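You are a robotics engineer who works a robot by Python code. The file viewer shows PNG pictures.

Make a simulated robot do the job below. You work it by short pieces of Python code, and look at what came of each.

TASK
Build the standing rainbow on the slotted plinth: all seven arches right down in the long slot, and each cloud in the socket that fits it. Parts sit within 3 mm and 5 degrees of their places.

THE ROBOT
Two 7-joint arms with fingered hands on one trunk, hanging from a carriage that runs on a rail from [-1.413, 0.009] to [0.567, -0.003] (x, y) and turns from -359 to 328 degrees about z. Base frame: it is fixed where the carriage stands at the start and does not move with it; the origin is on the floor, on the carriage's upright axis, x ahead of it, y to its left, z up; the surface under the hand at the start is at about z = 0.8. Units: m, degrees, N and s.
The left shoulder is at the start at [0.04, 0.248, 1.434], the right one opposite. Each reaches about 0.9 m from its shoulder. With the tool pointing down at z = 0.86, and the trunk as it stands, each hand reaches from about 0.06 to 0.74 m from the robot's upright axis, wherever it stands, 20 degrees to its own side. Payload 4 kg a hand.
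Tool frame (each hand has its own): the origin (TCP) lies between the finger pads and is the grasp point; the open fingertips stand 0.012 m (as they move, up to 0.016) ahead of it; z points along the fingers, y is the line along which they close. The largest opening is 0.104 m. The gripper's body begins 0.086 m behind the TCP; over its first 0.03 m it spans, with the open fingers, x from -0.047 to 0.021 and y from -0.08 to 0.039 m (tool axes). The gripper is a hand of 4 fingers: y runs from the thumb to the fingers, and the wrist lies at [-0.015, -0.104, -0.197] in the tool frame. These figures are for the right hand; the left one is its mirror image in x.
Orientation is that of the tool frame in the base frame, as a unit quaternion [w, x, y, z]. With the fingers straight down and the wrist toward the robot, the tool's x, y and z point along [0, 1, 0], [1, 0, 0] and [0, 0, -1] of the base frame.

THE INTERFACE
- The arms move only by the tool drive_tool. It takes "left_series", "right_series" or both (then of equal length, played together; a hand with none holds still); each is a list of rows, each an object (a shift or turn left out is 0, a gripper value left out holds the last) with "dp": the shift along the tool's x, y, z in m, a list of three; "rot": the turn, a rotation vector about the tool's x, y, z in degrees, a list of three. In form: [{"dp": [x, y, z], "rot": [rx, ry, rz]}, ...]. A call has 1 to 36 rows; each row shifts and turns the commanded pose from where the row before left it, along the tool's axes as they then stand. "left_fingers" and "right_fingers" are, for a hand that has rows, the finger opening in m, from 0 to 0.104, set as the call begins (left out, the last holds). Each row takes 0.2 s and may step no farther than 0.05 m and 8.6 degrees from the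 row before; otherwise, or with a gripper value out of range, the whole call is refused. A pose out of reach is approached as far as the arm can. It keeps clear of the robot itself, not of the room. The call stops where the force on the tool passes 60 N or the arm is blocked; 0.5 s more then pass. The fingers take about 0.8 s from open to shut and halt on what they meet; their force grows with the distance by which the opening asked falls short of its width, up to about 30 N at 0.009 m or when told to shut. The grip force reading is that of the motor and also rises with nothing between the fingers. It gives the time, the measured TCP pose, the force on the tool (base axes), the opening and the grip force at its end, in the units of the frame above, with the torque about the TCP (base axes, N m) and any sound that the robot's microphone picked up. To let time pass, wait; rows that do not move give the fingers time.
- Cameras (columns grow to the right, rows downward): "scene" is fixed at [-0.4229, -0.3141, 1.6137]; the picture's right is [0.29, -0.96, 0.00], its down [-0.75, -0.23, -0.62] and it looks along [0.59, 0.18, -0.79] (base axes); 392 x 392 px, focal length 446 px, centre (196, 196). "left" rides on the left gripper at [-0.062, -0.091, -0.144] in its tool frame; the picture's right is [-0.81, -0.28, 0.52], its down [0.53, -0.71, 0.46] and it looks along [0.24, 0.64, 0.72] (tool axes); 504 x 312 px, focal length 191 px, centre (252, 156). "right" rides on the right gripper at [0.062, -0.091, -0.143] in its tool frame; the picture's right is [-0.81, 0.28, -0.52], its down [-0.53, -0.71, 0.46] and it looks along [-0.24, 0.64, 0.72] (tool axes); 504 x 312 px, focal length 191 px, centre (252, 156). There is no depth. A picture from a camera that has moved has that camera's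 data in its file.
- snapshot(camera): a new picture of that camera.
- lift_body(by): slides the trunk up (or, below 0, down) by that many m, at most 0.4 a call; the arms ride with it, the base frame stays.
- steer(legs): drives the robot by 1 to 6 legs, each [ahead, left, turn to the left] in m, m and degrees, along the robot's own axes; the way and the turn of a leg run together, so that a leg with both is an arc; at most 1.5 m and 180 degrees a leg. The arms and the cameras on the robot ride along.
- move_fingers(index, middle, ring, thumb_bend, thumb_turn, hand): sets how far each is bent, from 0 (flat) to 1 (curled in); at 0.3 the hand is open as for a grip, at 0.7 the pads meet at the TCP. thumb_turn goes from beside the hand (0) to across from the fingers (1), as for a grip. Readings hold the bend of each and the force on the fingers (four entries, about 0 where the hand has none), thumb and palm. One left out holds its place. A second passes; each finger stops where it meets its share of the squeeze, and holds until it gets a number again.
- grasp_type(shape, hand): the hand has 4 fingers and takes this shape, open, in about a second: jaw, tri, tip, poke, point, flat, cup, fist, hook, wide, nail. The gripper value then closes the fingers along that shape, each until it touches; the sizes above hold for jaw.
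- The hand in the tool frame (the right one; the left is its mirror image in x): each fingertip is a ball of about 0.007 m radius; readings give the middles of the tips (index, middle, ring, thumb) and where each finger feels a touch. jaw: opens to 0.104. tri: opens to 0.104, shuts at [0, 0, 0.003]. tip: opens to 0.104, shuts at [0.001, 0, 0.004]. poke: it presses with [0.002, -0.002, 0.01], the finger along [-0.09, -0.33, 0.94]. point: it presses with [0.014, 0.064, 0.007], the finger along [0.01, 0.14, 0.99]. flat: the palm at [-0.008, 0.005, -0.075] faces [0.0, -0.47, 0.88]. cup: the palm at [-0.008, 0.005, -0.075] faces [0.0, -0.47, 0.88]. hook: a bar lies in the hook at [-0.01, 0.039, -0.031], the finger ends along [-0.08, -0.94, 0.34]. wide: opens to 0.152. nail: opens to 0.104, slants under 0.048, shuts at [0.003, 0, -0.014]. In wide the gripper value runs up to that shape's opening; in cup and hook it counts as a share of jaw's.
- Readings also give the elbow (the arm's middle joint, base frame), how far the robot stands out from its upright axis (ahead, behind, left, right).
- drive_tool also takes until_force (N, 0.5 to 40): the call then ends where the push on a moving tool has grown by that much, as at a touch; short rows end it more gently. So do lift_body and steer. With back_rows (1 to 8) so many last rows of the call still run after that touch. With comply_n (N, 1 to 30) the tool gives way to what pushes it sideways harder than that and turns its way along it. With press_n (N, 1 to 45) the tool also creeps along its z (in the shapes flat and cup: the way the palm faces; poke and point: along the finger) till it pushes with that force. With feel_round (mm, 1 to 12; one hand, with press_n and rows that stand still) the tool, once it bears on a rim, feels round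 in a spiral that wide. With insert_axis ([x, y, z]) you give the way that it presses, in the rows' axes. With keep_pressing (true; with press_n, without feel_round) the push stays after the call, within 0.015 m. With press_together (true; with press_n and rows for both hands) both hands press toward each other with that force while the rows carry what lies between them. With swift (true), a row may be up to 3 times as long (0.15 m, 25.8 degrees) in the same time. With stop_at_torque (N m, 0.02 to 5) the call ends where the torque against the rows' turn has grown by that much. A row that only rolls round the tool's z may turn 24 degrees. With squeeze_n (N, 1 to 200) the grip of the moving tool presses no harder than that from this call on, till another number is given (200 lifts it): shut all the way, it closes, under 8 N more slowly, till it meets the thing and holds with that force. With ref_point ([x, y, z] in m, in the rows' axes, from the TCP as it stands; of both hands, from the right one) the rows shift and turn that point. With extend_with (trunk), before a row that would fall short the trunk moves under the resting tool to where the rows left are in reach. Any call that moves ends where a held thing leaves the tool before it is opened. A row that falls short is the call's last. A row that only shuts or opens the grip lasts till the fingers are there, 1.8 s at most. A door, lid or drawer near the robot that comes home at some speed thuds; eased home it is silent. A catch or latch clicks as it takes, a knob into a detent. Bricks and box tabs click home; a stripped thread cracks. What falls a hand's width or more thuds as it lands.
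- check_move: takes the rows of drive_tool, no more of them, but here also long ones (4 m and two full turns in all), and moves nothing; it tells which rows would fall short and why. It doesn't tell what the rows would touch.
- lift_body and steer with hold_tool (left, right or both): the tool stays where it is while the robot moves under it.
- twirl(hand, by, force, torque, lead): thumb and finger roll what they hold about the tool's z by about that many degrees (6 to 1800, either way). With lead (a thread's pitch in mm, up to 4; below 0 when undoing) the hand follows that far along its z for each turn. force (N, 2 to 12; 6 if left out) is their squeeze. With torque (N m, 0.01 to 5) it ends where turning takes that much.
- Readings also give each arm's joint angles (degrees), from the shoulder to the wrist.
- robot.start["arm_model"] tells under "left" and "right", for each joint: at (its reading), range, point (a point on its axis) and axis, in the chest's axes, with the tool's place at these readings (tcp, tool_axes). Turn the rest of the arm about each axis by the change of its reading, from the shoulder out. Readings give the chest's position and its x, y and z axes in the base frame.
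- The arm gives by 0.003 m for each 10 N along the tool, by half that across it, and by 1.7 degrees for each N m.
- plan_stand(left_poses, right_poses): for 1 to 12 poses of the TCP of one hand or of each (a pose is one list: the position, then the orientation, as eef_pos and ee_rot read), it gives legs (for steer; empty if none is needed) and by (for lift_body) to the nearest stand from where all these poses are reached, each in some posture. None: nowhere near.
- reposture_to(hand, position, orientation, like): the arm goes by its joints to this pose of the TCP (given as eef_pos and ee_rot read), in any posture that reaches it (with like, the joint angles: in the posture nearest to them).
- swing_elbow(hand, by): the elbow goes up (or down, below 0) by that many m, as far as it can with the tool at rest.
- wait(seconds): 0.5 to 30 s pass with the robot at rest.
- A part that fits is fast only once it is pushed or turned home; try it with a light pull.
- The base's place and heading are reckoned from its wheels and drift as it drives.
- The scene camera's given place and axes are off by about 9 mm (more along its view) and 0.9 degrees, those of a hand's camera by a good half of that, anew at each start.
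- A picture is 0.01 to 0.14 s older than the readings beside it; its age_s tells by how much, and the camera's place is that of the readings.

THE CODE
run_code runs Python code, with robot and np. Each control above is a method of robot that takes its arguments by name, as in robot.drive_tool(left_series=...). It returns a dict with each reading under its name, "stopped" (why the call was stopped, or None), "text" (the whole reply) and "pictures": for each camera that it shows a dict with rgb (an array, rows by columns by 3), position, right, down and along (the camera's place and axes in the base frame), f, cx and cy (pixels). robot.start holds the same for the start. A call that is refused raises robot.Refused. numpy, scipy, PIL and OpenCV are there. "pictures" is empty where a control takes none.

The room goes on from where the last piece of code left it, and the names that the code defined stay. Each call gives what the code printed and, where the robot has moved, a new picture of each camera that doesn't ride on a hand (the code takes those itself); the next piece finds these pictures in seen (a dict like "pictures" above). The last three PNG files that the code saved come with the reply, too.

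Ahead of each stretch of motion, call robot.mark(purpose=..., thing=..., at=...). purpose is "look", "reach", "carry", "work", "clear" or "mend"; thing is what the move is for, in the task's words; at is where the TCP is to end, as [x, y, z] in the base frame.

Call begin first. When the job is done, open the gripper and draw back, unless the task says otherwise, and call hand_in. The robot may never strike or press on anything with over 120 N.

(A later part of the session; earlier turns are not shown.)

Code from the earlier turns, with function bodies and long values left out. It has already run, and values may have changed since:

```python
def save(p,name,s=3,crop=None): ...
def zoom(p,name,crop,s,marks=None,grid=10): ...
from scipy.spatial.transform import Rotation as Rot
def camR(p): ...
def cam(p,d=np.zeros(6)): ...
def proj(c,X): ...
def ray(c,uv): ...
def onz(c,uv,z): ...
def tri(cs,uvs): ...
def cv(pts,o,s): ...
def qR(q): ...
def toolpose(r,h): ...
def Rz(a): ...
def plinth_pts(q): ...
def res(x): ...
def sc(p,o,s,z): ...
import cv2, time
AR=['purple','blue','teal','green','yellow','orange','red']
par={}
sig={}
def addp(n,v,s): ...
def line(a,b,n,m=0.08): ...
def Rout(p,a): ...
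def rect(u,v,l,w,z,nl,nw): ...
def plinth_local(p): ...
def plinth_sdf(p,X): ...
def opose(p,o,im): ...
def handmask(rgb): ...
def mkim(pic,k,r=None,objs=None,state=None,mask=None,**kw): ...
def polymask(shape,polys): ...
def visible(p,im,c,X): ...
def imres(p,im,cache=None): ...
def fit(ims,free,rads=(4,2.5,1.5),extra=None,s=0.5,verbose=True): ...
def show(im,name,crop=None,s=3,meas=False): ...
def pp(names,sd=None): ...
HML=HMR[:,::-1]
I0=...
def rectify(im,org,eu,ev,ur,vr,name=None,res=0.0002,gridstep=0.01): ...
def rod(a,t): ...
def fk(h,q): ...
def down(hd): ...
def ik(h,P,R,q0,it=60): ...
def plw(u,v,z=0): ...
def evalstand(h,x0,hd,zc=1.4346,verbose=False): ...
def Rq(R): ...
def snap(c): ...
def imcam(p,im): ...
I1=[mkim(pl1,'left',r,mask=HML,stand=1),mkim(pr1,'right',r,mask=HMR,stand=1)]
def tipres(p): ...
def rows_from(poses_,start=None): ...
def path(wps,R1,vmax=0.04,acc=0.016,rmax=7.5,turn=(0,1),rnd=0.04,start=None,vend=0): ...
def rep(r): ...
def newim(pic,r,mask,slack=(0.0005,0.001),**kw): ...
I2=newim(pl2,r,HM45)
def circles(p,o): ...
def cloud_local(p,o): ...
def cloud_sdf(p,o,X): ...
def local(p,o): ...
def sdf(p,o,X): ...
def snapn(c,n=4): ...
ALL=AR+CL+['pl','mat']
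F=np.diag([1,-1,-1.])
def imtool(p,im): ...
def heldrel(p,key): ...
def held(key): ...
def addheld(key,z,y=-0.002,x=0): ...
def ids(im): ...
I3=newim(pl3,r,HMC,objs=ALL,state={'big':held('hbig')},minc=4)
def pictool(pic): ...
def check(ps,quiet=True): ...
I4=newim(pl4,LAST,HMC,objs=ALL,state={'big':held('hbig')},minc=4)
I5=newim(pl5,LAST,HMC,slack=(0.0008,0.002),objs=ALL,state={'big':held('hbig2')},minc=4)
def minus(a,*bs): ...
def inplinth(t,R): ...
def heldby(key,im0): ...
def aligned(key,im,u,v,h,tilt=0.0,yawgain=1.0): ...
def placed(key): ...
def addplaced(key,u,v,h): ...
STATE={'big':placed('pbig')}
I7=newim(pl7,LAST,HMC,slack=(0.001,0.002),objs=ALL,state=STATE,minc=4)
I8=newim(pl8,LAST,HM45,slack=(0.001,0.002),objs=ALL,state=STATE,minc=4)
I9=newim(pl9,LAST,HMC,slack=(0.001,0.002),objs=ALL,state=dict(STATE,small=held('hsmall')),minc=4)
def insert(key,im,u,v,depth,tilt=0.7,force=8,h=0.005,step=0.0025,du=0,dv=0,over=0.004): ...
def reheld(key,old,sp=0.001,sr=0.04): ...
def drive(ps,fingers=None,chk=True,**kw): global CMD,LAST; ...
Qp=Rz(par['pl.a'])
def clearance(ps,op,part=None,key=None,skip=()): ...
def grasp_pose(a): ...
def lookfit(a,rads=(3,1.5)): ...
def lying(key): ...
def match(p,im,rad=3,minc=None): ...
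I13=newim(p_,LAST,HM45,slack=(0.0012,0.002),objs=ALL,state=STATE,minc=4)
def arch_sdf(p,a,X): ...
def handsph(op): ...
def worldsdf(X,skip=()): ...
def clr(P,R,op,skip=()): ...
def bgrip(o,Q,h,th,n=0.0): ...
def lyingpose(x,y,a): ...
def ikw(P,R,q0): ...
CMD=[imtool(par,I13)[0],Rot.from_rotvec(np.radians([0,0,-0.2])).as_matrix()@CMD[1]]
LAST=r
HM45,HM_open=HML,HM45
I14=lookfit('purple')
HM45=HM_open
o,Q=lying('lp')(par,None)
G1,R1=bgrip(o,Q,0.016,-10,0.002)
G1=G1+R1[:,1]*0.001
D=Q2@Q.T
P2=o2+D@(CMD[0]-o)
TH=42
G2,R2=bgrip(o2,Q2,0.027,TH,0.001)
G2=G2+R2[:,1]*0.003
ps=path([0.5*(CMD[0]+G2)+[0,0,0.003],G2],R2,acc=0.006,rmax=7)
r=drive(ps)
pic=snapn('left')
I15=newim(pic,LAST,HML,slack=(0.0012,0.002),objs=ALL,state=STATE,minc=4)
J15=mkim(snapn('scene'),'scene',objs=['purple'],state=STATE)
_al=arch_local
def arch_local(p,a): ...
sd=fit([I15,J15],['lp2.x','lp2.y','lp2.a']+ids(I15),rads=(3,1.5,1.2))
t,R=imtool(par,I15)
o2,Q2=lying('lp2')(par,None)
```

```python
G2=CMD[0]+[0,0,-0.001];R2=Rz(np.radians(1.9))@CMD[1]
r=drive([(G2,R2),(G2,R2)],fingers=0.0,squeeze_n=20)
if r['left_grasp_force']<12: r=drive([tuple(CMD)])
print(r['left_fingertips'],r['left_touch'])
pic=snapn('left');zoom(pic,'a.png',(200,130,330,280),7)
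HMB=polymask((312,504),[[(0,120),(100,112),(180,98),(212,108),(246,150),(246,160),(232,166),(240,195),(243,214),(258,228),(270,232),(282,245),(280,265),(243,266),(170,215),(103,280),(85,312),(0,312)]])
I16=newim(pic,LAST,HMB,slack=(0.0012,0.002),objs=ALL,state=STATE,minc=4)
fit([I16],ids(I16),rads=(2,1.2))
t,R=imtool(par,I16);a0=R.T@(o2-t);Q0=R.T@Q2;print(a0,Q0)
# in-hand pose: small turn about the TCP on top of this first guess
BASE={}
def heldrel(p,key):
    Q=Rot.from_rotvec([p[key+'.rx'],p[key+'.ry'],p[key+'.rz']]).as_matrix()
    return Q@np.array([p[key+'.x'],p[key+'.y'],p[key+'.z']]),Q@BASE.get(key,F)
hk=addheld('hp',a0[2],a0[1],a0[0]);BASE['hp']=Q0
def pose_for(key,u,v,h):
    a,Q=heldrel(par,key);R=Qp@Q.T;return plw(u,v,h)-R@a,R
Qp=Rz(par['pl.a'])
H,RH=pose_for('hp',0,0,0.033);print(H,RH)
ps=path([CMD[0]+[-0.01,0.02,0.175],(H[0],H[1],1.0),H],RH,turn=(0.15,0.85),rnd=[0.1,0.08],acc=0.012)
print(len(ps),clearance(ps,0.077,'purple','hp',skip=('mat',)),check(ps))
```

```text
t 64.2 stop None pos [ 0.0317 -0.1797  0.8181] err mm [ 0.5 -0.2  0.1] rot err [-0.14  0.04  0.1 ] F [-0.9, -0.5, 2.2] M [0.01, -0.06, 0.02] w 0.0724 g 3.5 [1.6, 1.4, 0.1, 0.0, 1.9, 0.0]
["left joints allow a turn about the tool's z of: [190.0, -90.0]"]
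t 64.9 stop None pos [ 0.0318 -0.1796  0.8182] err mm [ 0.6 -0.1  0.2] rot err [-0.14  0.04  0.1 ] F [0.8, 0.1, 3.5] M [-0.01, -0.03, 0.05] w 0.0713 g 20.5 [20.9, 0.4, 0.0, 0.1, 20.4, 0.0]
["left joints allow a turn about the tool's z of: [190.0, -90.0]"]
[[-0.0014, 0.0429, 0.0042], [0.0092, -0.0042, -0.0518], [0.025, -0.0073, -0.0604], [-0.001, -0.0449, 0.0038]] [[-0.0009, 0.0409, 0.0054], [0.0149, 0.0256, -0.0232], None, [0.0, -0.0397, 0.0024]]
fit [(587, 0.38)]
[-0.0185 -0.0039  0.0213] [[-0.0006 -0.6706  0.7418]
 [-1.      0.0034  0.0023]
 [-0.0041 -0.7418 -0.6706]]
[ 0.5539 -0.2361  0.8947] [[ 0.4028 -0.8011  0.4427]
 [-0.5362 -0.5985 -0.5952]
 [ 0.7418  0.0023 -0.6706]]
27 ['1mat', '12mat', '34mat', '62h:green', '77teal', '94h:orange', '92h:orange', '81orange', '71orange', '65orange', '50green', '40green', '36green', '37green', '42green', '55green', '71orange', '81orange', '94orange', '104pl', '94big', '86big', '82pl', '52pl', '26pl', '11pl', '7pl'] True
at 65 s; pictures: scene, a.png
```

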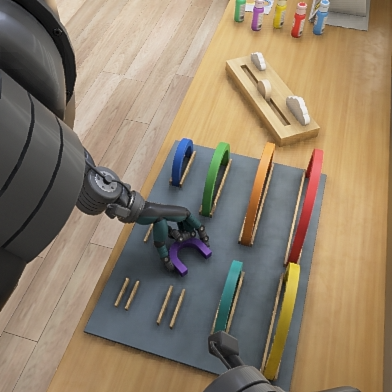

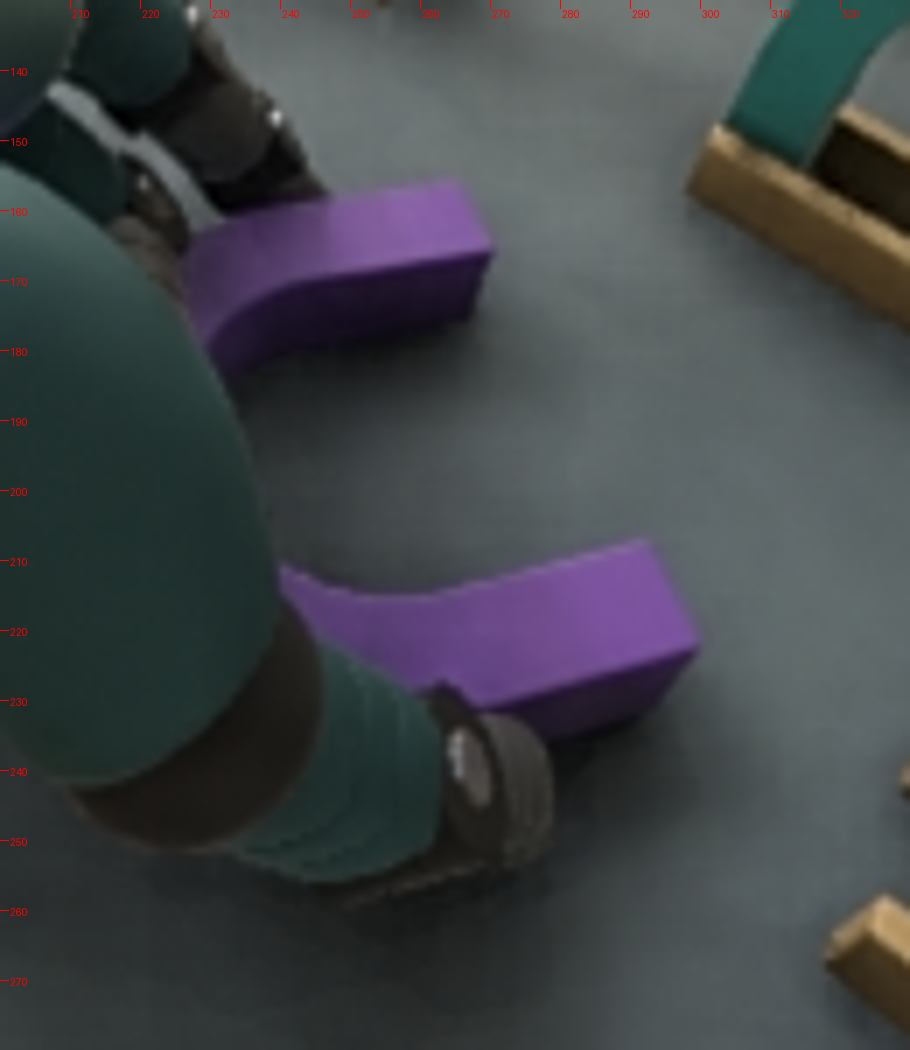

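```python
par['hp.y']=0.0003;sig['hp.y']=(0.0003,0.002)
H,RH=pose_for('hp',0,0,0.036)
robot.mark(purpose='carry',thing='purple arch',at=(H-[0,0,0.05]).tolist())
ps=path([CMD[0]+[-0.01,0.02,0.175],(H[0],H[1],1.0),H],RH,turn=(0.15,0.85),rnd=[0.1,0.08],acc=0.012)
r=drive(ps)
print(r['left_fingertips'],r['left_touch'],r['left_joint angles'])
pic=snapn('left');scn=snapn('scene')
I17=newim(pic,LAST,HMB,slack=(0.0015,0.003),objs=ALL,state=dict(STATE,purple=held('hp')),minc=4)
J17=mkim(scn,'scene',objs=['purple','pl','big','small'],state=dict(STATE,purple=heldby('hp',I17)))
show(I17,'a.png');show(J17,'b.png',(210,30,335,150),9)
```

```text
t 70.9 stop None pos [ 0.5578 -0.2336  0.8977] err mm [ 0.5 -0.  -0. ] rot err [0.01 0.07 0.02] F [1.0, 0.1, -0.6] M [0.0, 0.01, -0.01] w 0.0711 g 19.8 [18.5, 0.1, 0.0, 0.0, 18.5, 0.1]
["left joints allow a turn about the tool's z of: [150.0, -130.0]"]
[[0.0002, 0.0429, 0.0047], [0.009, -0.0028, -0.0593], [0.0248, -0.0035, -0.0658], [-0.001, -0.0449, 0.0038]] [[-0.0014, 0.0389, 0.0039], None, None, [-0.0012, -0.0392, 0.0036]] [-1.1, 42.8, -7.2, 67.4, -67.5, 44.1, 29.4]
at 71 s; pictures: scene, a.png, b.png
```

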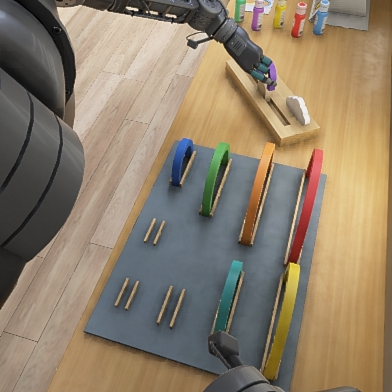

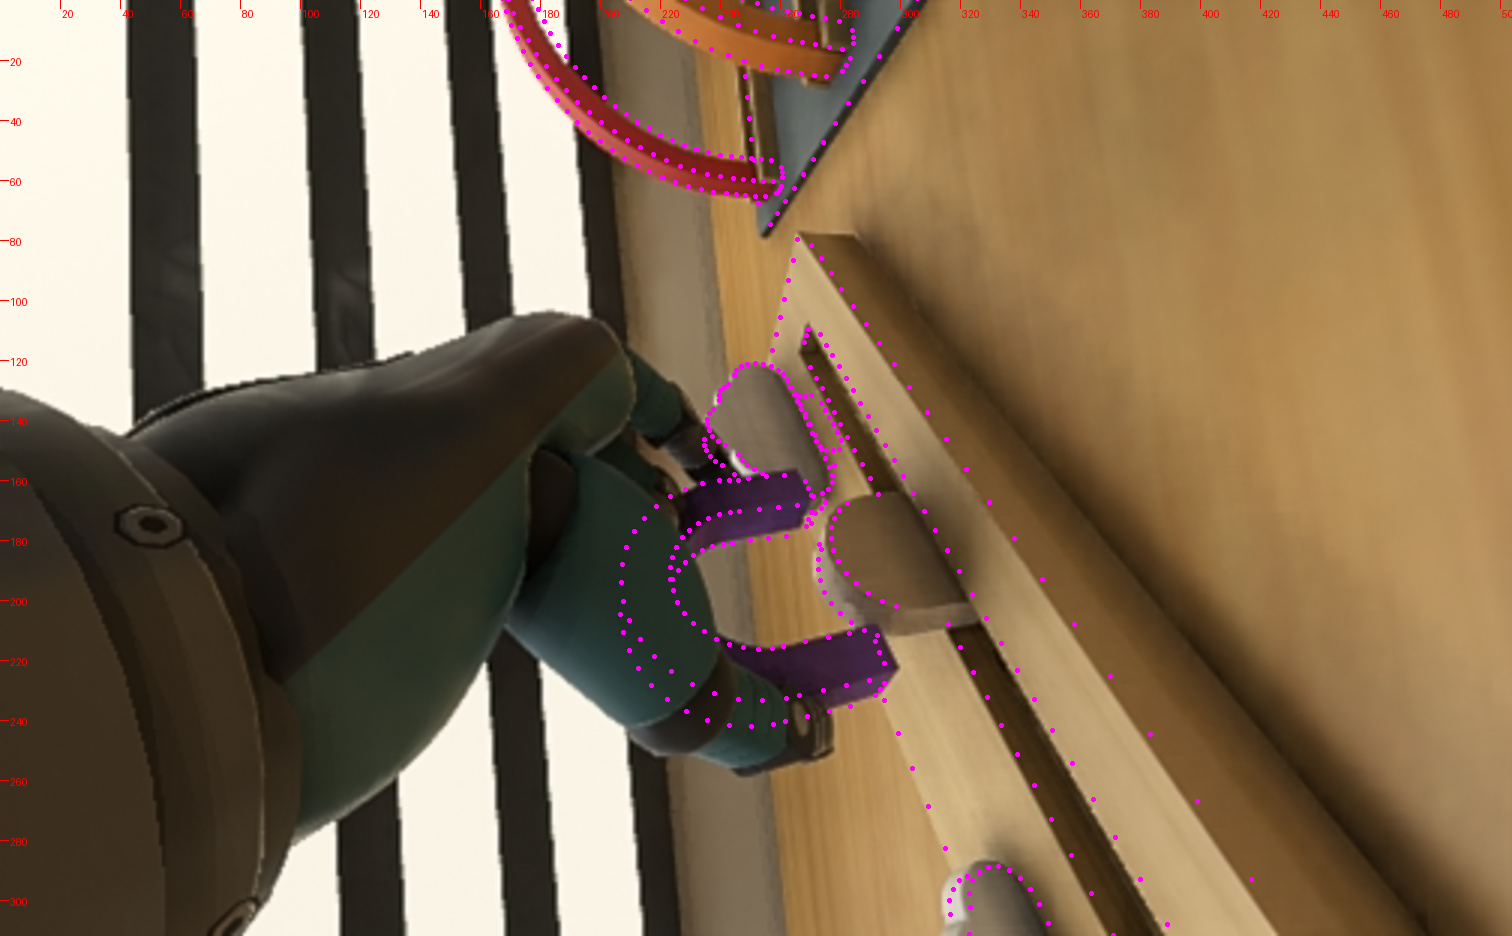

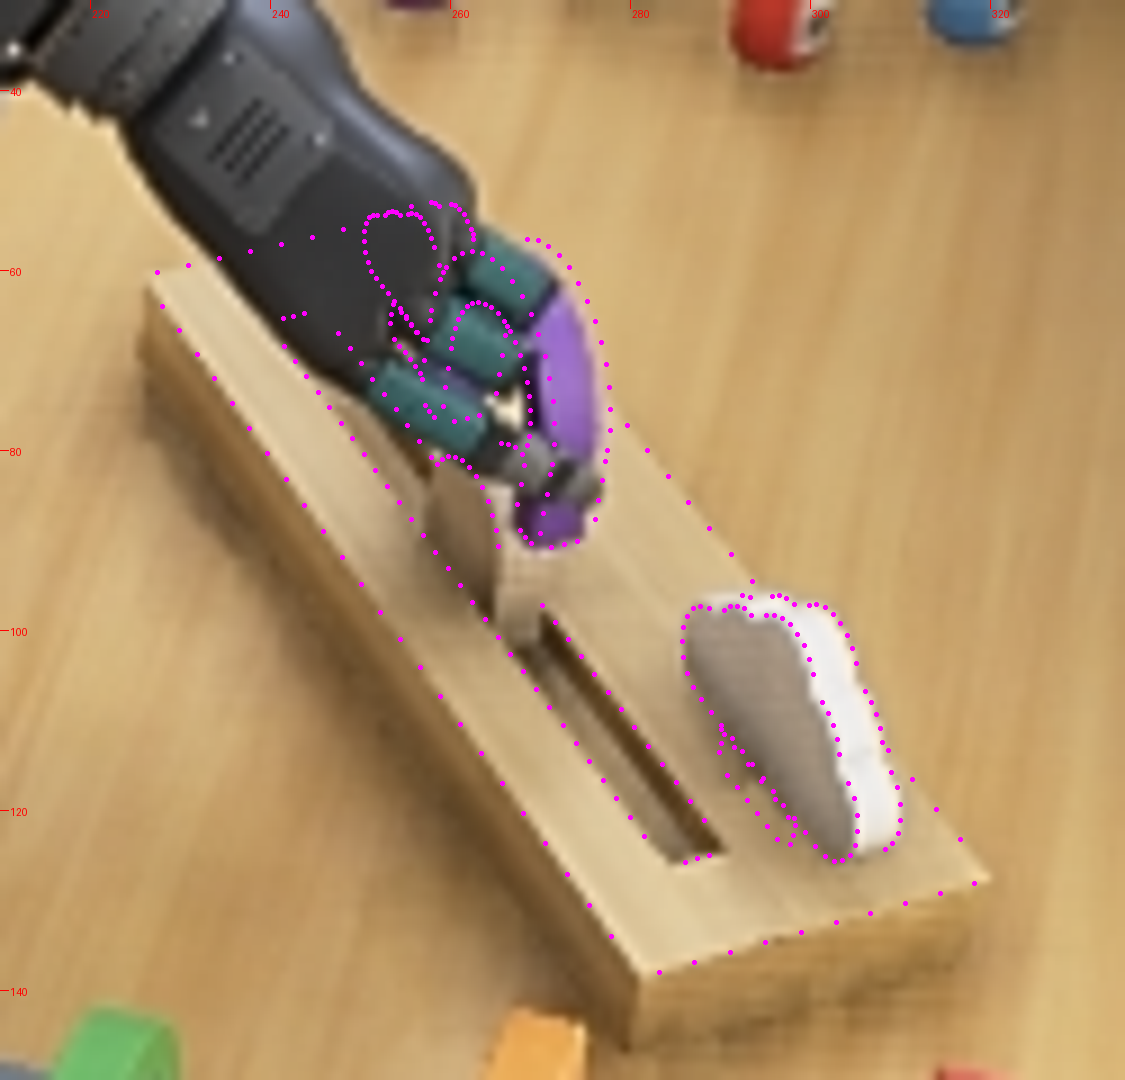

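```python
_pl=plinth_local
def plinth_local(p):
    P,Tn=_pl(p);P=[P];Tn=[Tn]
    for s in (-1,1):
        for e in (-1,1):
            q,t=line((e*p['pl.hr'],s*p['pl.ht']/2,0.002),(e*p['pl.hr'],s*p['pl.ht']/2,p['pl.hz']+.003),4,.1);P.append(q);Tn.append(t)
    return np.vstack(P),np.vstack(Tn)
def plinth_sdf(p,X):
    r=np.hypot(X[...,0],np.maximum(X[...,2]-p['pl.hz'],0))
    return np.maximum.reduce([r-p['pl.hr'],np.abs(X[...,1])-p['pl.ht']/2])
J17['mask']=polymask((392,392),[[(200,20),(262,20),(273,60),(271,65),(270.5,78),(279,80),(279,87),(266,86),(256,82),(243,76),(228,60)]])
IMS=I0+I1+[I2,I3,I4,I5,I7,I8,I9,I13,I14,I15,I17,J17]
sd=fit([I17,J17],hk+ids(I17),rads=(3,2))
free=[n for n in par if not n.startswith('i') and n.split('.')[0] not in('hbig3','hsmall2','small') ]+sum([ids(im) for im in IMS if 'id' in im],[])
t0=time.time();sd=fit(IMS,free,rads=(1.5,),extra=tipres);print(time.time()-t0)
pp([n for n in par if n.split('.')[0] in ['pl','hp','zm','T','w','R0','pitch','h0',I17['id']]+AR],sd)
print(inplinth(*held('hp')(par,I17)))
print('tool-cmd',imtool(par,I17)[0]-CMD[0],np.degrees(Rot.from_matrix(imtool(par,I17)[1]@CMD[1].T).as_rotvec()))
show(I17,'a.png',(215,110,345,265),7);show(J17,'b.png',(245,45,295,110),16)
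```

```text
fit [(314, 0.37), (181, 0.45)]
fit [(1207, 0.41), (419, 0.32), (442, 0.31), (452, 0.47), (207, 0.54), (336, 0.38), (344, 0.45), (601, 0.4), (189, 0.31), (155, 0.3), (258, 0.44), (177, 0.27), (260, 0.41), (393, 0.43), (601, 0.36), (311, 0.34), (179, 0.35)]
28.904313325881958
zm=0.8073(0.5)  T=0.0175(0.0)  w=0.0142(0.0)  R0=0.0385(0.1)  pitch=0.0157(0.0)  h0=0.0289(0.1)  purple.x=0.0498(0.2)  purple.y=-0.2222(0.2)  purple.a=-0.7882(4.1)  blue.x=0.2578(0.2)  blue.y=-0.0998(0.2)  blue.a=-0.0278(1.5)  teal.x=-0.0477(0.2)  teal.y=-0.2818(0.2)  teal.a=-0.0278(1.4)  green.x=0.2250(0.2)  green.y=-0.1890(0.1)  green.a=-0.0275(1.0)  yellow.x=-0.0606(0.3)  yellow.y=-0.3816(0.3)  yellow.a=-0.0291(1.1)  orange.x=0.2075(0.3)  orange.y=-0.2890(0.2)  orange.a=-0.0272(1.1)  red.x=0.1945(0.3)  red.y=-0.3886(0.3)  red.a=-0.0293(1.1)  pl.x=0.5585(0.4)  pl.y=-0.2367(0.4)  pl.a=0.6442(1.0)  pl.z=0.8341(0.6)  pl.L=0.3404(0.4)  pl.v0=-0.0370(0.1)  pl.v1=0.0732(0.1)  pl.sl=0.2675(0.4)  pl.sw=0.0189(0.1)  pl.au=0.1180(0.3)  pl.av=0.0401(0.2)  pl.al=0.0282(0.5)  pl.aw=0.0143(0.3)  pl.bu=-0.1081(0.3)  pl.bv=0.0397(0.2)  pl.bl=0.0439(0.5)  pl.bw=0.0147(0.4)  pl.H=0.0292(20.0)  pl.hr=0.0232(0.1)  pl.hz=0.0154(0.2)  pl.ht=0.0175(0.1)  hp.x=-0.0201(0.3)  hp.y=0.0002(0.3)  hp.z=0.0216(0.7)  hp.rx=-0.0591(8.5)  hp.ry=0.0189(12.4)  hp.rz=-0.0431(4.9)  i25.0=0.0015(0.6)  i25.1=-0.0001(0.6)  i25.2=-0.0014(0.6)  i25.3=0.0009(1.3)  i25.4=-0.0019(1.6)  i25.5=0.0017(1.0)
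(array([ 0.0003, -0.0007,  0.0345]), array([-1.1428,  4.2936, -0.8518]))
tool-cmd [0.002  0.0004 0.    ] [-0.1679  0.1102 -0.0483]
at 71 s; pictures: a.png, b.png
```

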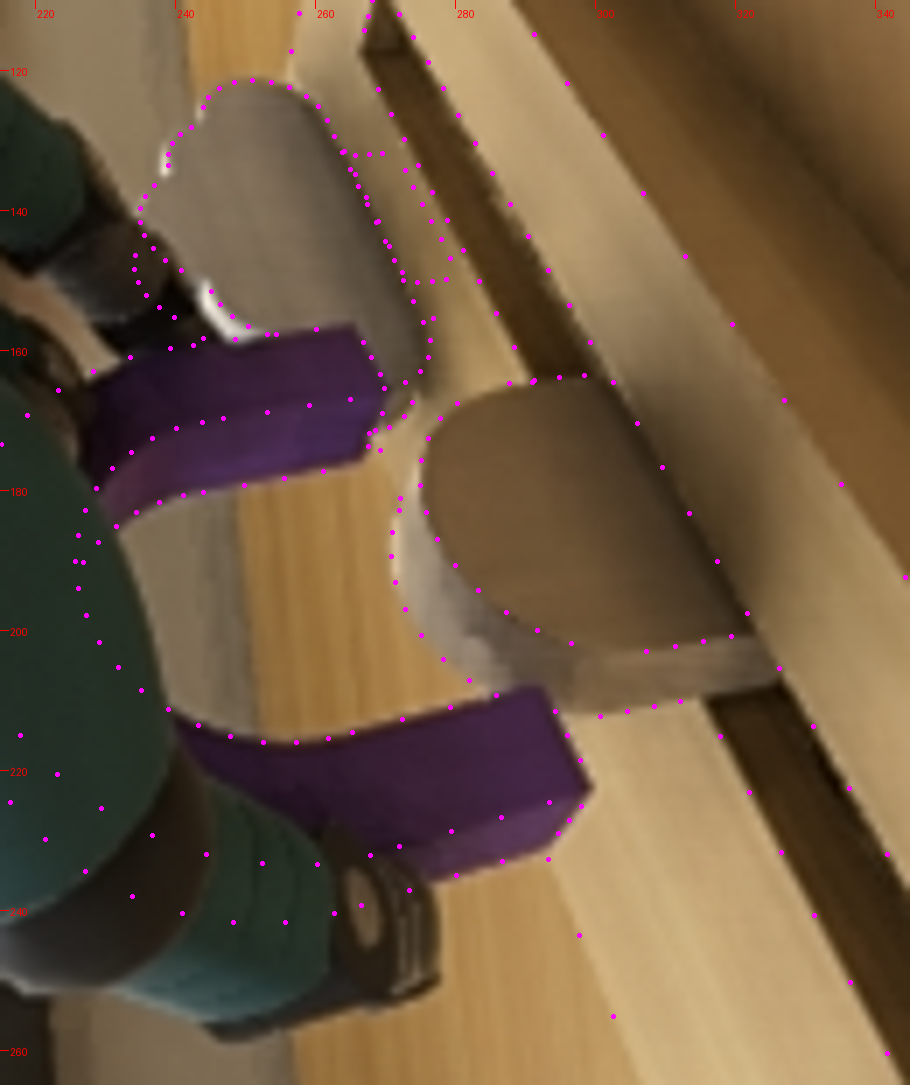

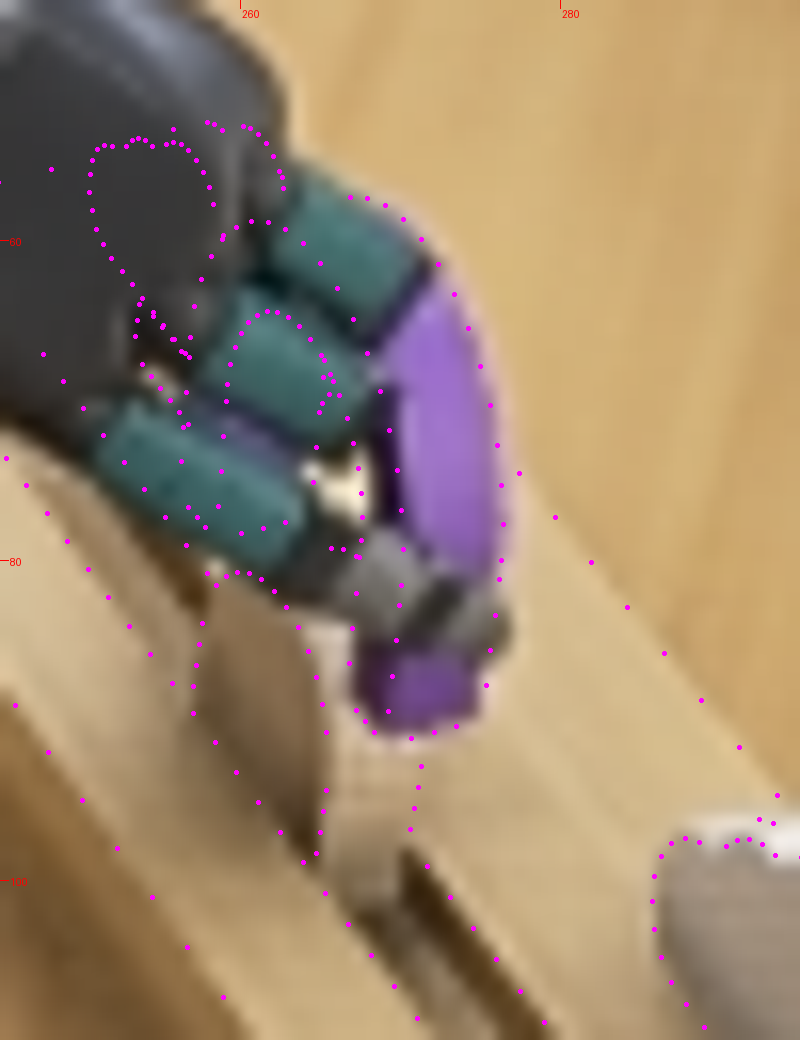

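```python
for n in 'xya': addp('lp3.'+n,par['lp2.'+n],.005 if n!='a' else .1)
I16['state']['purple']=lying('lp3');par['lp3.a']-=0.03;par['lp3.x']+=0.003;par['lp3.y']-=0.003
sd=fit([I16],['lp3.x','lp3.y','lp3.a']+ids(I16),rads=(4,2,1.2));pp(['lp3.x','lp3.y','lp3.a'],sd)
t,R=imtool(par,I16);o3,Q3=lying('lp3')(par,None)
a1,Q1=R.T@(o3-t),R.T@Q3;a2,Q2_=heldrel(par,'hp');print(a1,a2,np.degrees(Rot.from_matrix(Q1.T@Q2_).as_rotvec()))
t,R=imtool(par,I17);print(inplinth(t+R@a1,R@Q1))
show(I16,'a.png',(215,130,345,265),7)
A_=I16['pic']['rgb'];B_=I17['pic']['rgb']
mix=np.stack([A_[...,2],B_[...,2]*1.5,B_[...,2]*1.5],2).clip(0,255);zoom({'rgb':mix},'b.png',(215,140,315,250),10)
```

```text
fit [(628, 0.33)]
lp3.x=0.0153(0.2)  lp3.y=-0.2037(0.2)  lp3.a=0.9706(5.5)
[-0.0201  0.0026  0.0218] [-0.0196  0.0023  0.0219] [-1.0194  0.2959 -0.8891]
(array([-0.    , -0.0003,  0.0341]), array([-0.0927,  3.9986,  0.0017]))
at 71 s; pictures: a.png, b.png
```

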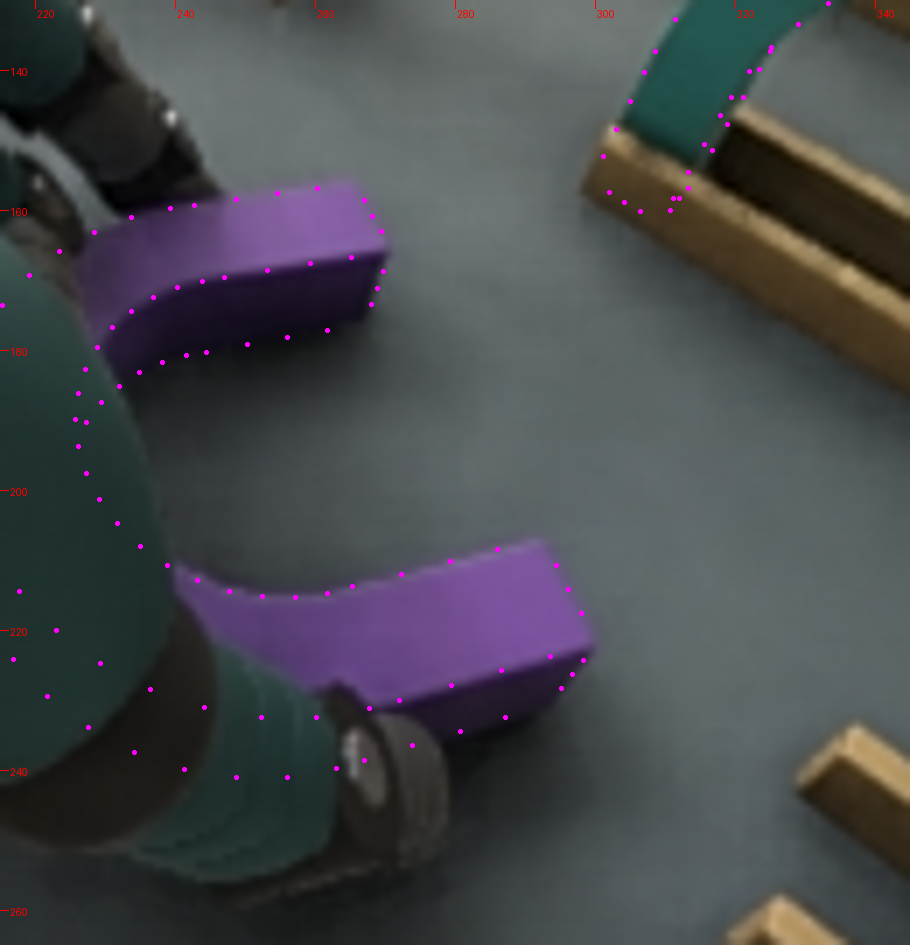

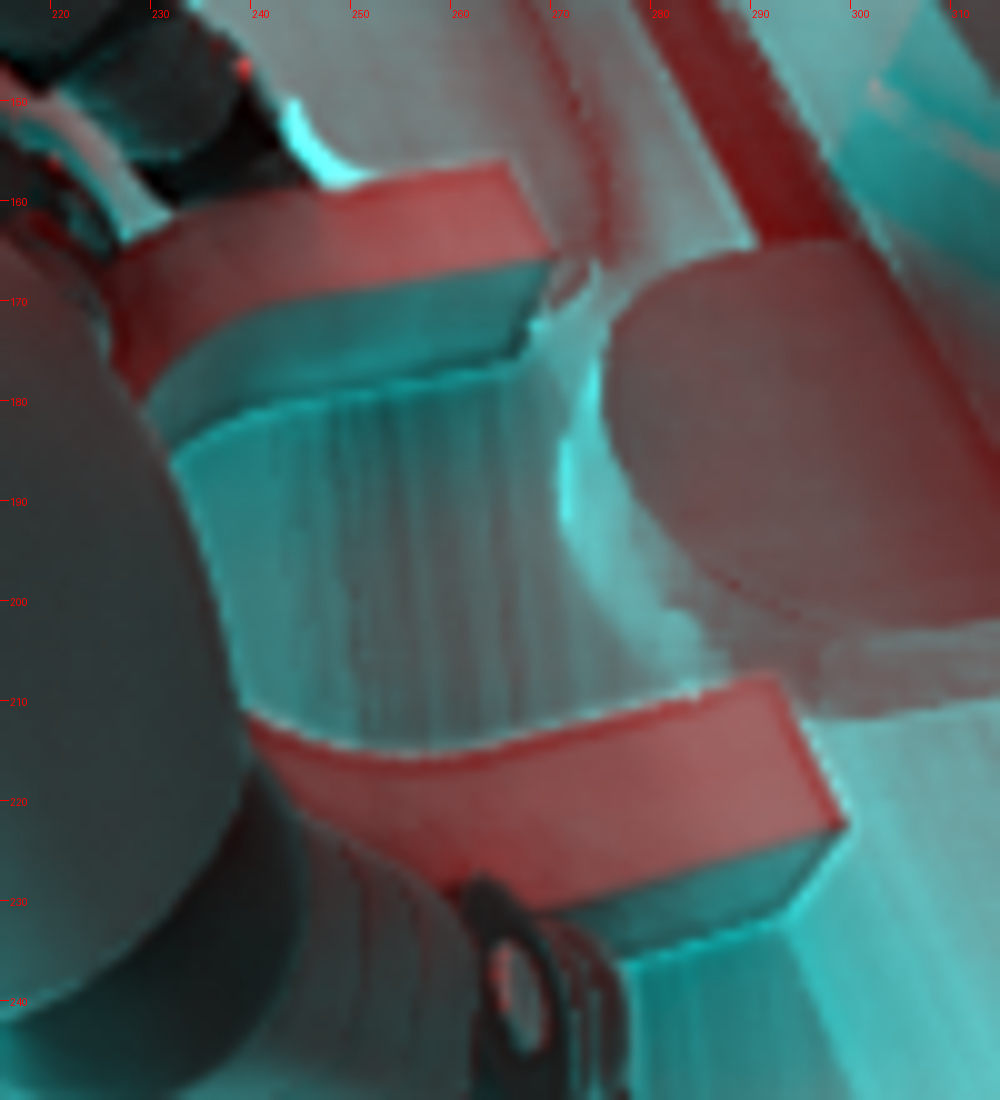

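```python
am=0.7*a1+0.3*a2;Qm=Q1@Rot.from_rotvec(0.3*Rot.from_matrix(Q1.T@Q2_).as_rotvec()).as_matrix()
BASE['hp']=Qm
for n,v in zip('xyz',am): addp('hp.'+n,v,0.0003)
for n in ('rx','ry','rz'): addp('hp.'+n,0,0.005)
A0,RA=aligned('hp',I17,0,0,0.027,tilt=1);A,RA=aligned('hp',I17,0,0,0.004,tilt=1)
ps=[(0.5*(CMD[0]+A0),CMD[1]@Rot.from_rotvec(0.6*Rot.from_matrix(CMD[1].T@RA).as_rotvec()).as_matrix()),(A0,RA)]+[(A0+(A-A0)*k/5,RA) for k in range(1,6)]
r=drive(ps,until_force=4)
pic=snapn('left');scn=snapn('scene')
I18=newim(pic,LAST,HMB,slack=(0.0015,0.003),objs=ALL,state=dict(STATE,purple=held('hp')),minc=4)
sd=fit([I18],hk+ids(I18),rads=(2.5,1.5,1.2))
print(inplinth(*held('hp')(par,I18)))
print('tool-cmd',imtool(par,I18)[0]-CMD[0],np.degrees(Rot.from_matrix(imtool(par,I18)[1]@CMD[1].T).as_rotvec()))
J18=mkim(scn,'scene',objs=['purple','pl','big','small'],state=dict(STATE,purple=heldby('hp',I18)))
show(I18,'a.png',(215,110,345,265),7);show(J18,'b.png',(245,55,295,120),16);zoom(scn,'c.png',(245,55,295,120),16)
```

```text
t 72.7 stop None pos [ 0.5554 -0.2343  0.8683] err mm [-0.   0.4  0.8] rot err [0.29 0.01 0.06] F [-0.3, -0.2, -0.1] M [-0.01, 0.01, -0.01] w 0.0711 g 19.4 [18.5, 0.1, 0.1, 0.0, 18.7, 0.0]
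["left joints allow a turn about the tool's z of: [190.0, -130.0]"]
fit [(253, 0.28)]
(array([0.0001, 0.0007, 0.0048]), array([ 0.0567, -0.4057, -0.1055]))
tool-cmd [0.0013 0.0008 0.0009] [ 0.1009 -0.0384  0.0849]
at 73 s; pictures: scene, a.png, b.png, c.png
```

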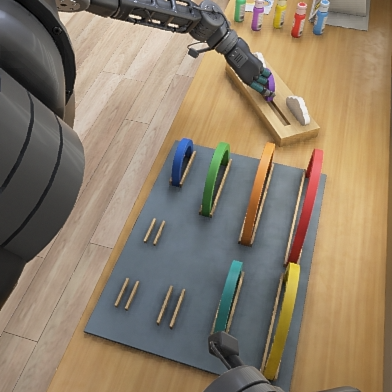

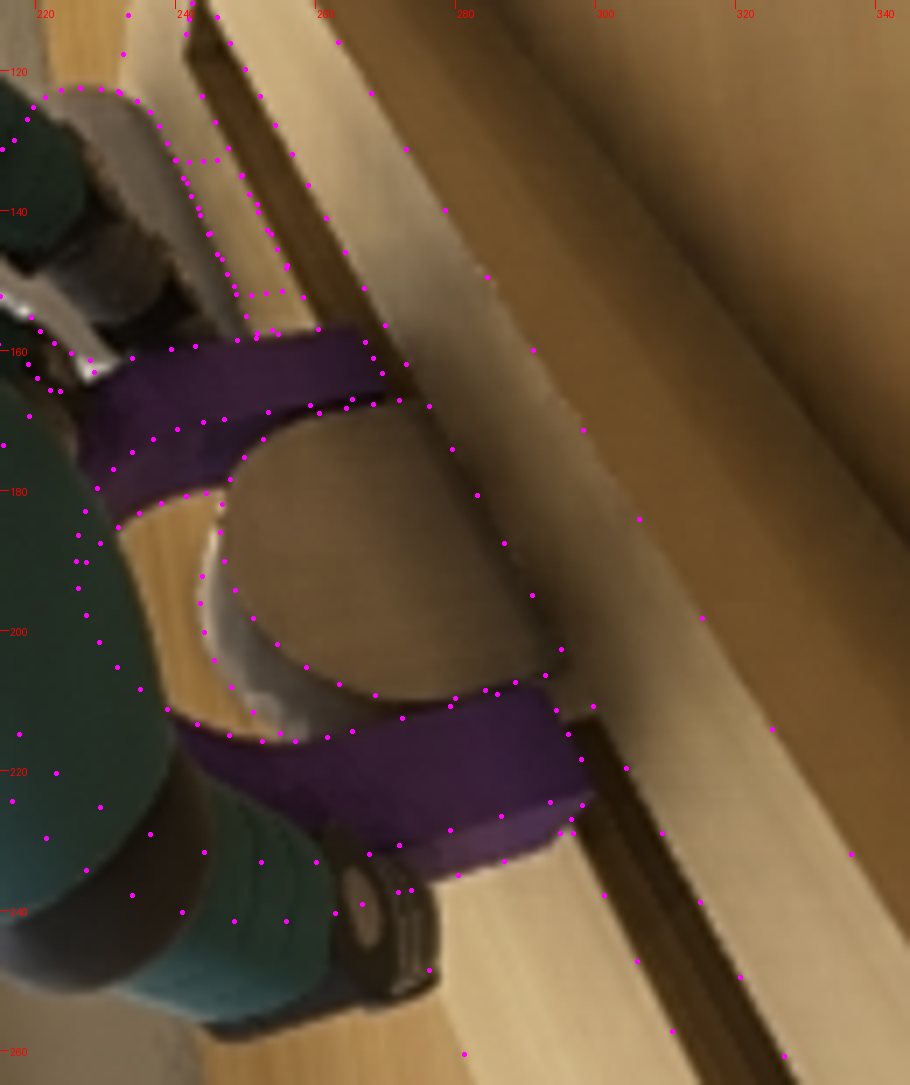

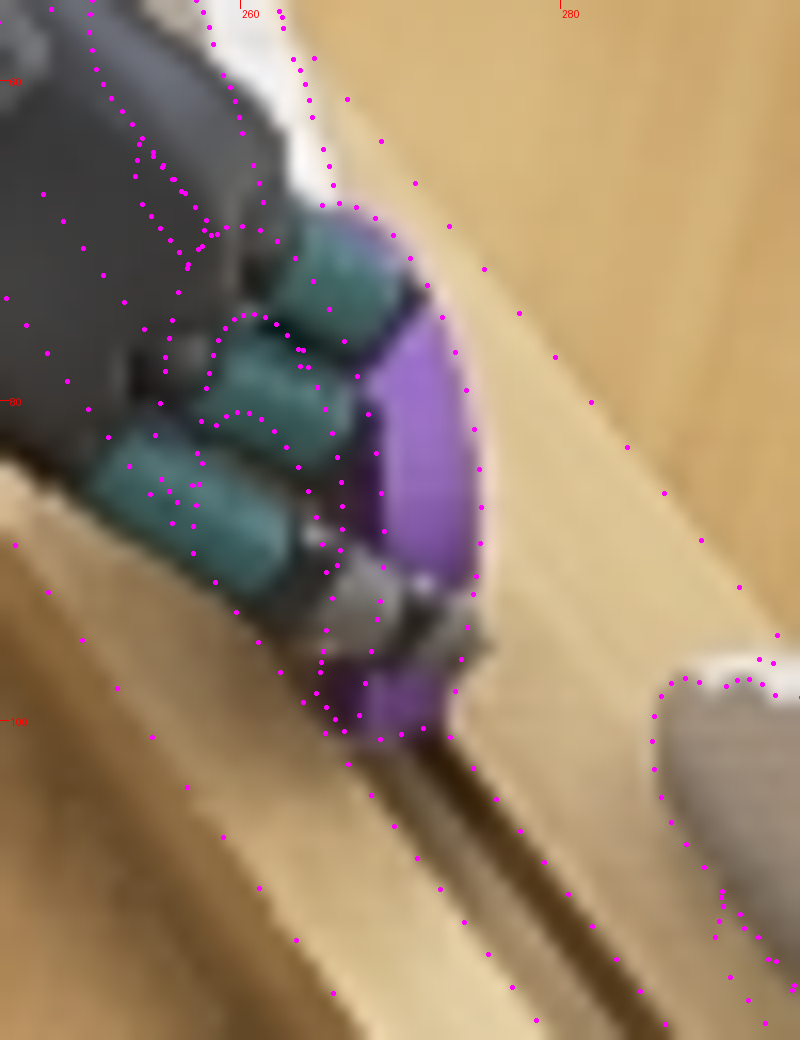

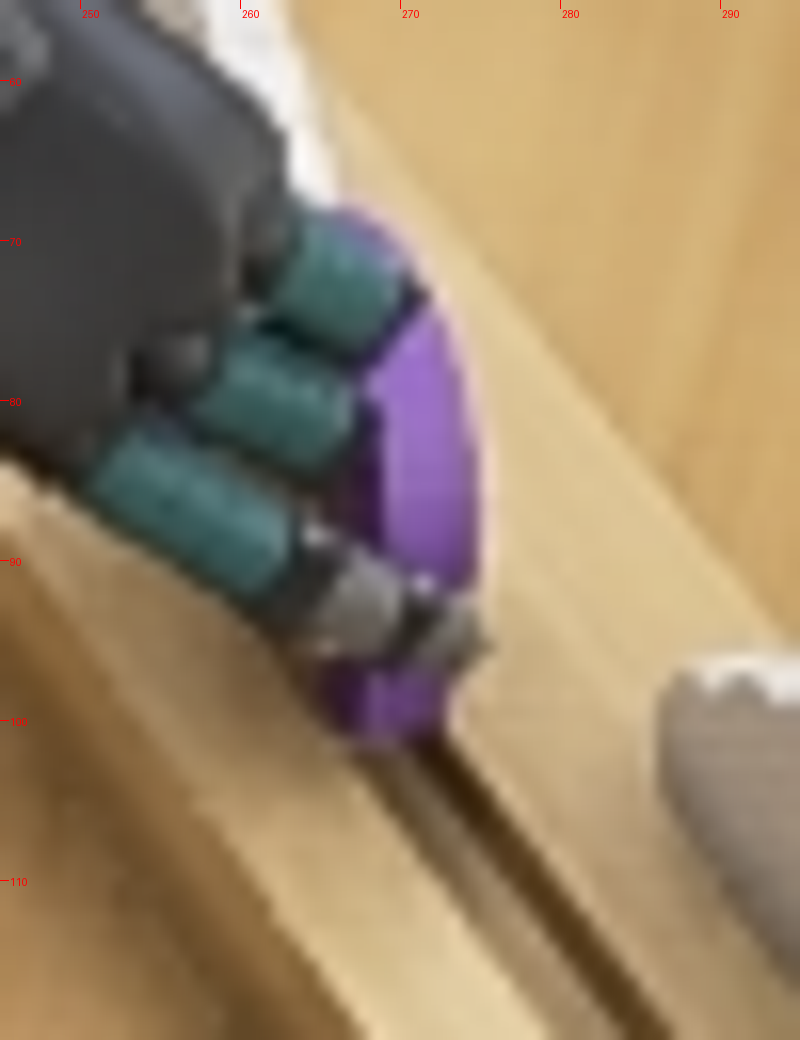

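```python
A,RA=aligned('hp',I18,0,0.0001,0.003,tilt=0.3,yawgain=0.5)
ps=[(A,RA)]+[(A-[0,0,0.002*k],RA) for k in range(1,12)]
z0=imtool(par,I18)[0][2]-0.0048
r=drive(ps,until_force=4)
print('depth',z0-CMD[0][2],r['left_touch'])
pic=snapn('left');scn=snapn('scene')
zoom(pic,'a.png',(215,110,345,265),7);zoom(scn,'c.png',(245,55,295,120),16)
```

```text
t 75.6 stop stopped in row 12 (left hand): the force on the tool changed by as much as was asked; the commanded pose now lies on the row's line, as far along as the tool got pos [ 0.5563 -0.2355  0.8497] err mm [-0.6 -0.3 -0.9] rot err [0.14 0.04 0.02] F [0.3, -1.2, 1.5] M [-0.04, 0.04, -0.08] w 0.071 g 20.0 [19.0, 0.1, 0.1, 0.0, 18.7, 0.1]
["left joints allow a turn about the tool's z of: [190.0, -130.0]", "stopped in row 12 (left hand): the force on the tool changed by as much as was asked; the commanded pose now lies on the row's line, as far along as the tool got"]
depth 0.01308831026475843 [[0.0001, 0.039, 0.0039], None, None, [-0.0012, -0.0391, 0.0028]]
at 76 s; pictures: scene, a.png, c.png
```

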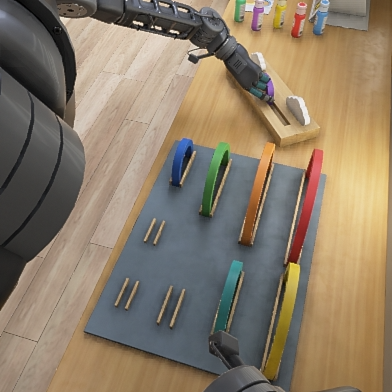

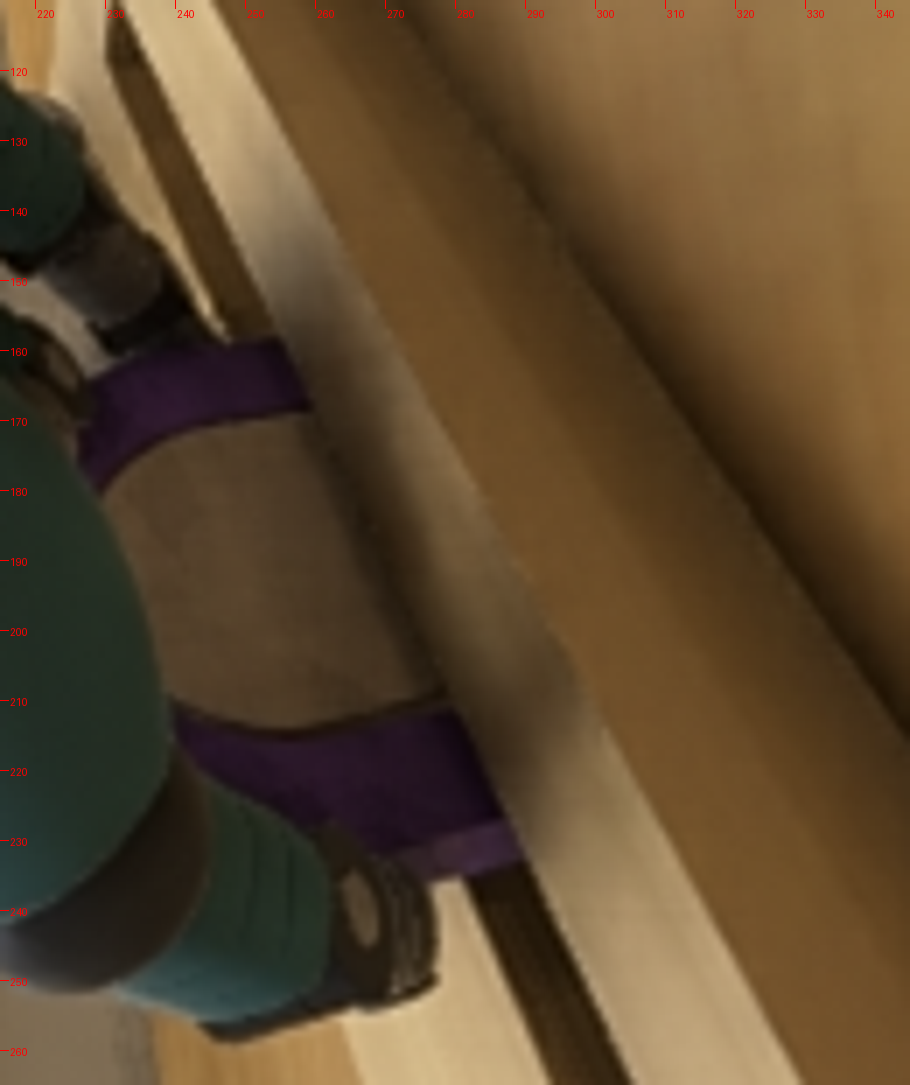

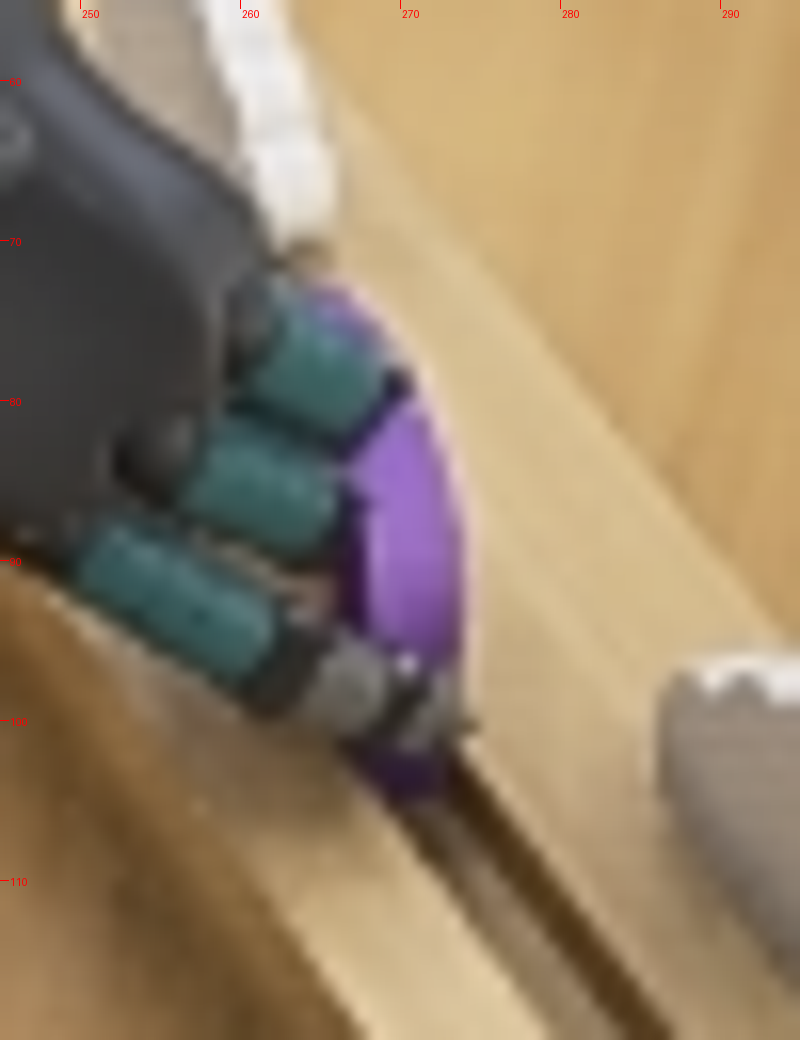

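```python
DEP=0.0135
STATE['purple']=placed('ppurple');pk=addplaced('ppurple',0,0,-DEP)
I19=newim(pic,LAST,HMB,slack=(0.0015,0.003),objs=ALL,state=STATE,minc=4)
sd=fit([I19],pk+ids(I19),rads=(2.5,1.5,1.2));pp(pk,sd)
print('tool-cmd',imtool(par,I19)[0]-CMD[0],np.degrees(Rot.from_matrix(imtool(par,I19)[1]@CMD[1].T).as_rotvec()))
CMD[0]=0.5*(CMD[0]+imtool(par,I19)[0])
G,RG=grasp_pose('blue');G=G+RG[:,1]*0.0005
W1=CMD[0]-CMD[1][:,2]*0.11
ps=path([W1,(G[0]+0.02,G[1],0.975),(G[0],G[1],0.955)],RG,turn=(0.15,0.9),rnd=[0.06,0.05],acc=0.012)
print(len(ps),clearance(ps,0.09),check(ps))
```

```text
fit [(195, 0.32)]
ppurple.u=0.0010(0.4)  ppurple.v=-0.0003(0.7)  ppurple.h=-0.0157(0.6)  ppurple.rx=-0.0085(15.6)  ppurple.ry=0.0032(9.5)  ppurple.rz=-0.0023(8.0)
tool-cmd [0.0007 0.0015 0.0003] [ 0.0689  0.0216 -0.1122]
15 ['4h:pl', '6h:purple', '19h:purple', '38h:pl', '60h:pl', '80h:pl', '93h:pl', '99h:pl', '94h:green', '82h:green', '71h:green', '61h:green', '51h:green', '41h:green', '37h:green'] True
at 76 s; pictures: scene
```

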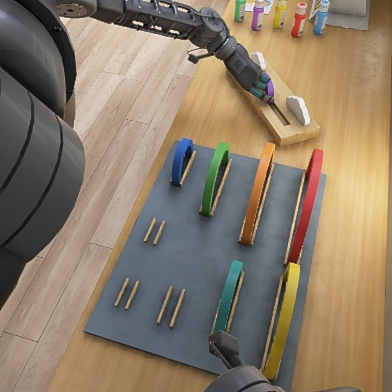

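```python
assert check(ps)
robot.mark(purpose='clear',thing='purple arch',at=W1.tolist())
r=drive([tuple(CMD),tuple(CMD)],fingers=0.09)
print(r['left_fingertips'],r['left_touch'])
assert r['left_grasp_force']<1
robot.mark(purpose='reach',thing='blue arch',at=G.tolist())
r=drive(ps)
r=robot.grasp_type(shape='tri',hand='left');LAST=r;SHAPE='tri'
HM45,HM_open=HML,HM45
I20=lookfit('blue');show(I20,'a.png');zoom(snapn('scene'),'b.png',(210,30,335,150),9)
HM45=HM_open
```

```text
t 77.0 stop None pos [ 0.5562 -0.2351  0.8493] err mm [-1.  -0.7 -1.4] rot err [ 0.23 -0.12 -0.02] F [-1.4, 0.3, -1.2] M [0.02, 0.0, 0.01] w 0.0895 g 0.1 [0.1, 0.0, 0.1, 0.0, 0.0, 0.0]
["left joints allow a turn about the tool's z of: [190.0, -130.0]"]
Traceback (most recent call last):
  File "code52", line 5, in <module>
    print(r['left_fingertips'],r['left_touch'])
                               ~^^^^^^^^^^^^^^
KeyError: 'left_touch'
at 77 s; pictures: scene
```

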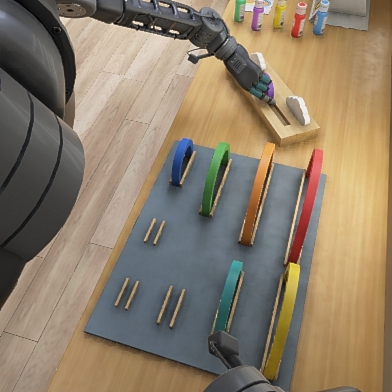

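```python
robot.mark(purpose='reach',thing='blue arch',at=G.tolist())
r=drive(ps)
r=robot.grasp_type(shape='tri',hand='left');LAST=r;SHAPE='tri'
HM45,HM_open=HML,HM45
I20=lookfit('blue');show(I20,'a.png');zoom(snapn('scene'),'b.png',(210,30,335,150),9)
HM45=HM_open
```

```text
t 80.8 stop None pos [ 0.2574 -0.0999  0.9547] err mm [-0.4  0.4 -0.3] rot err [0.46 0.11 0.22] F [0.4, 0.0, 0.9] M [0.0, 0.02, 0.0] w 0.0895 g 0.1 [0.1, 0.0, 0.1, 0.1, 0.0, 0.0]
["left joints allow a turn about the tool's z of: [10.0, -140.0]"]
fit [(541, 0.37)]
tool-cmd mm [-0.6  0.8 -0. ] [ 0.41 -0.04  0.12] pic-cmd [-0.1  1.2 -0.4]
at 82 s; pictures: scene, a.png, b.png
```

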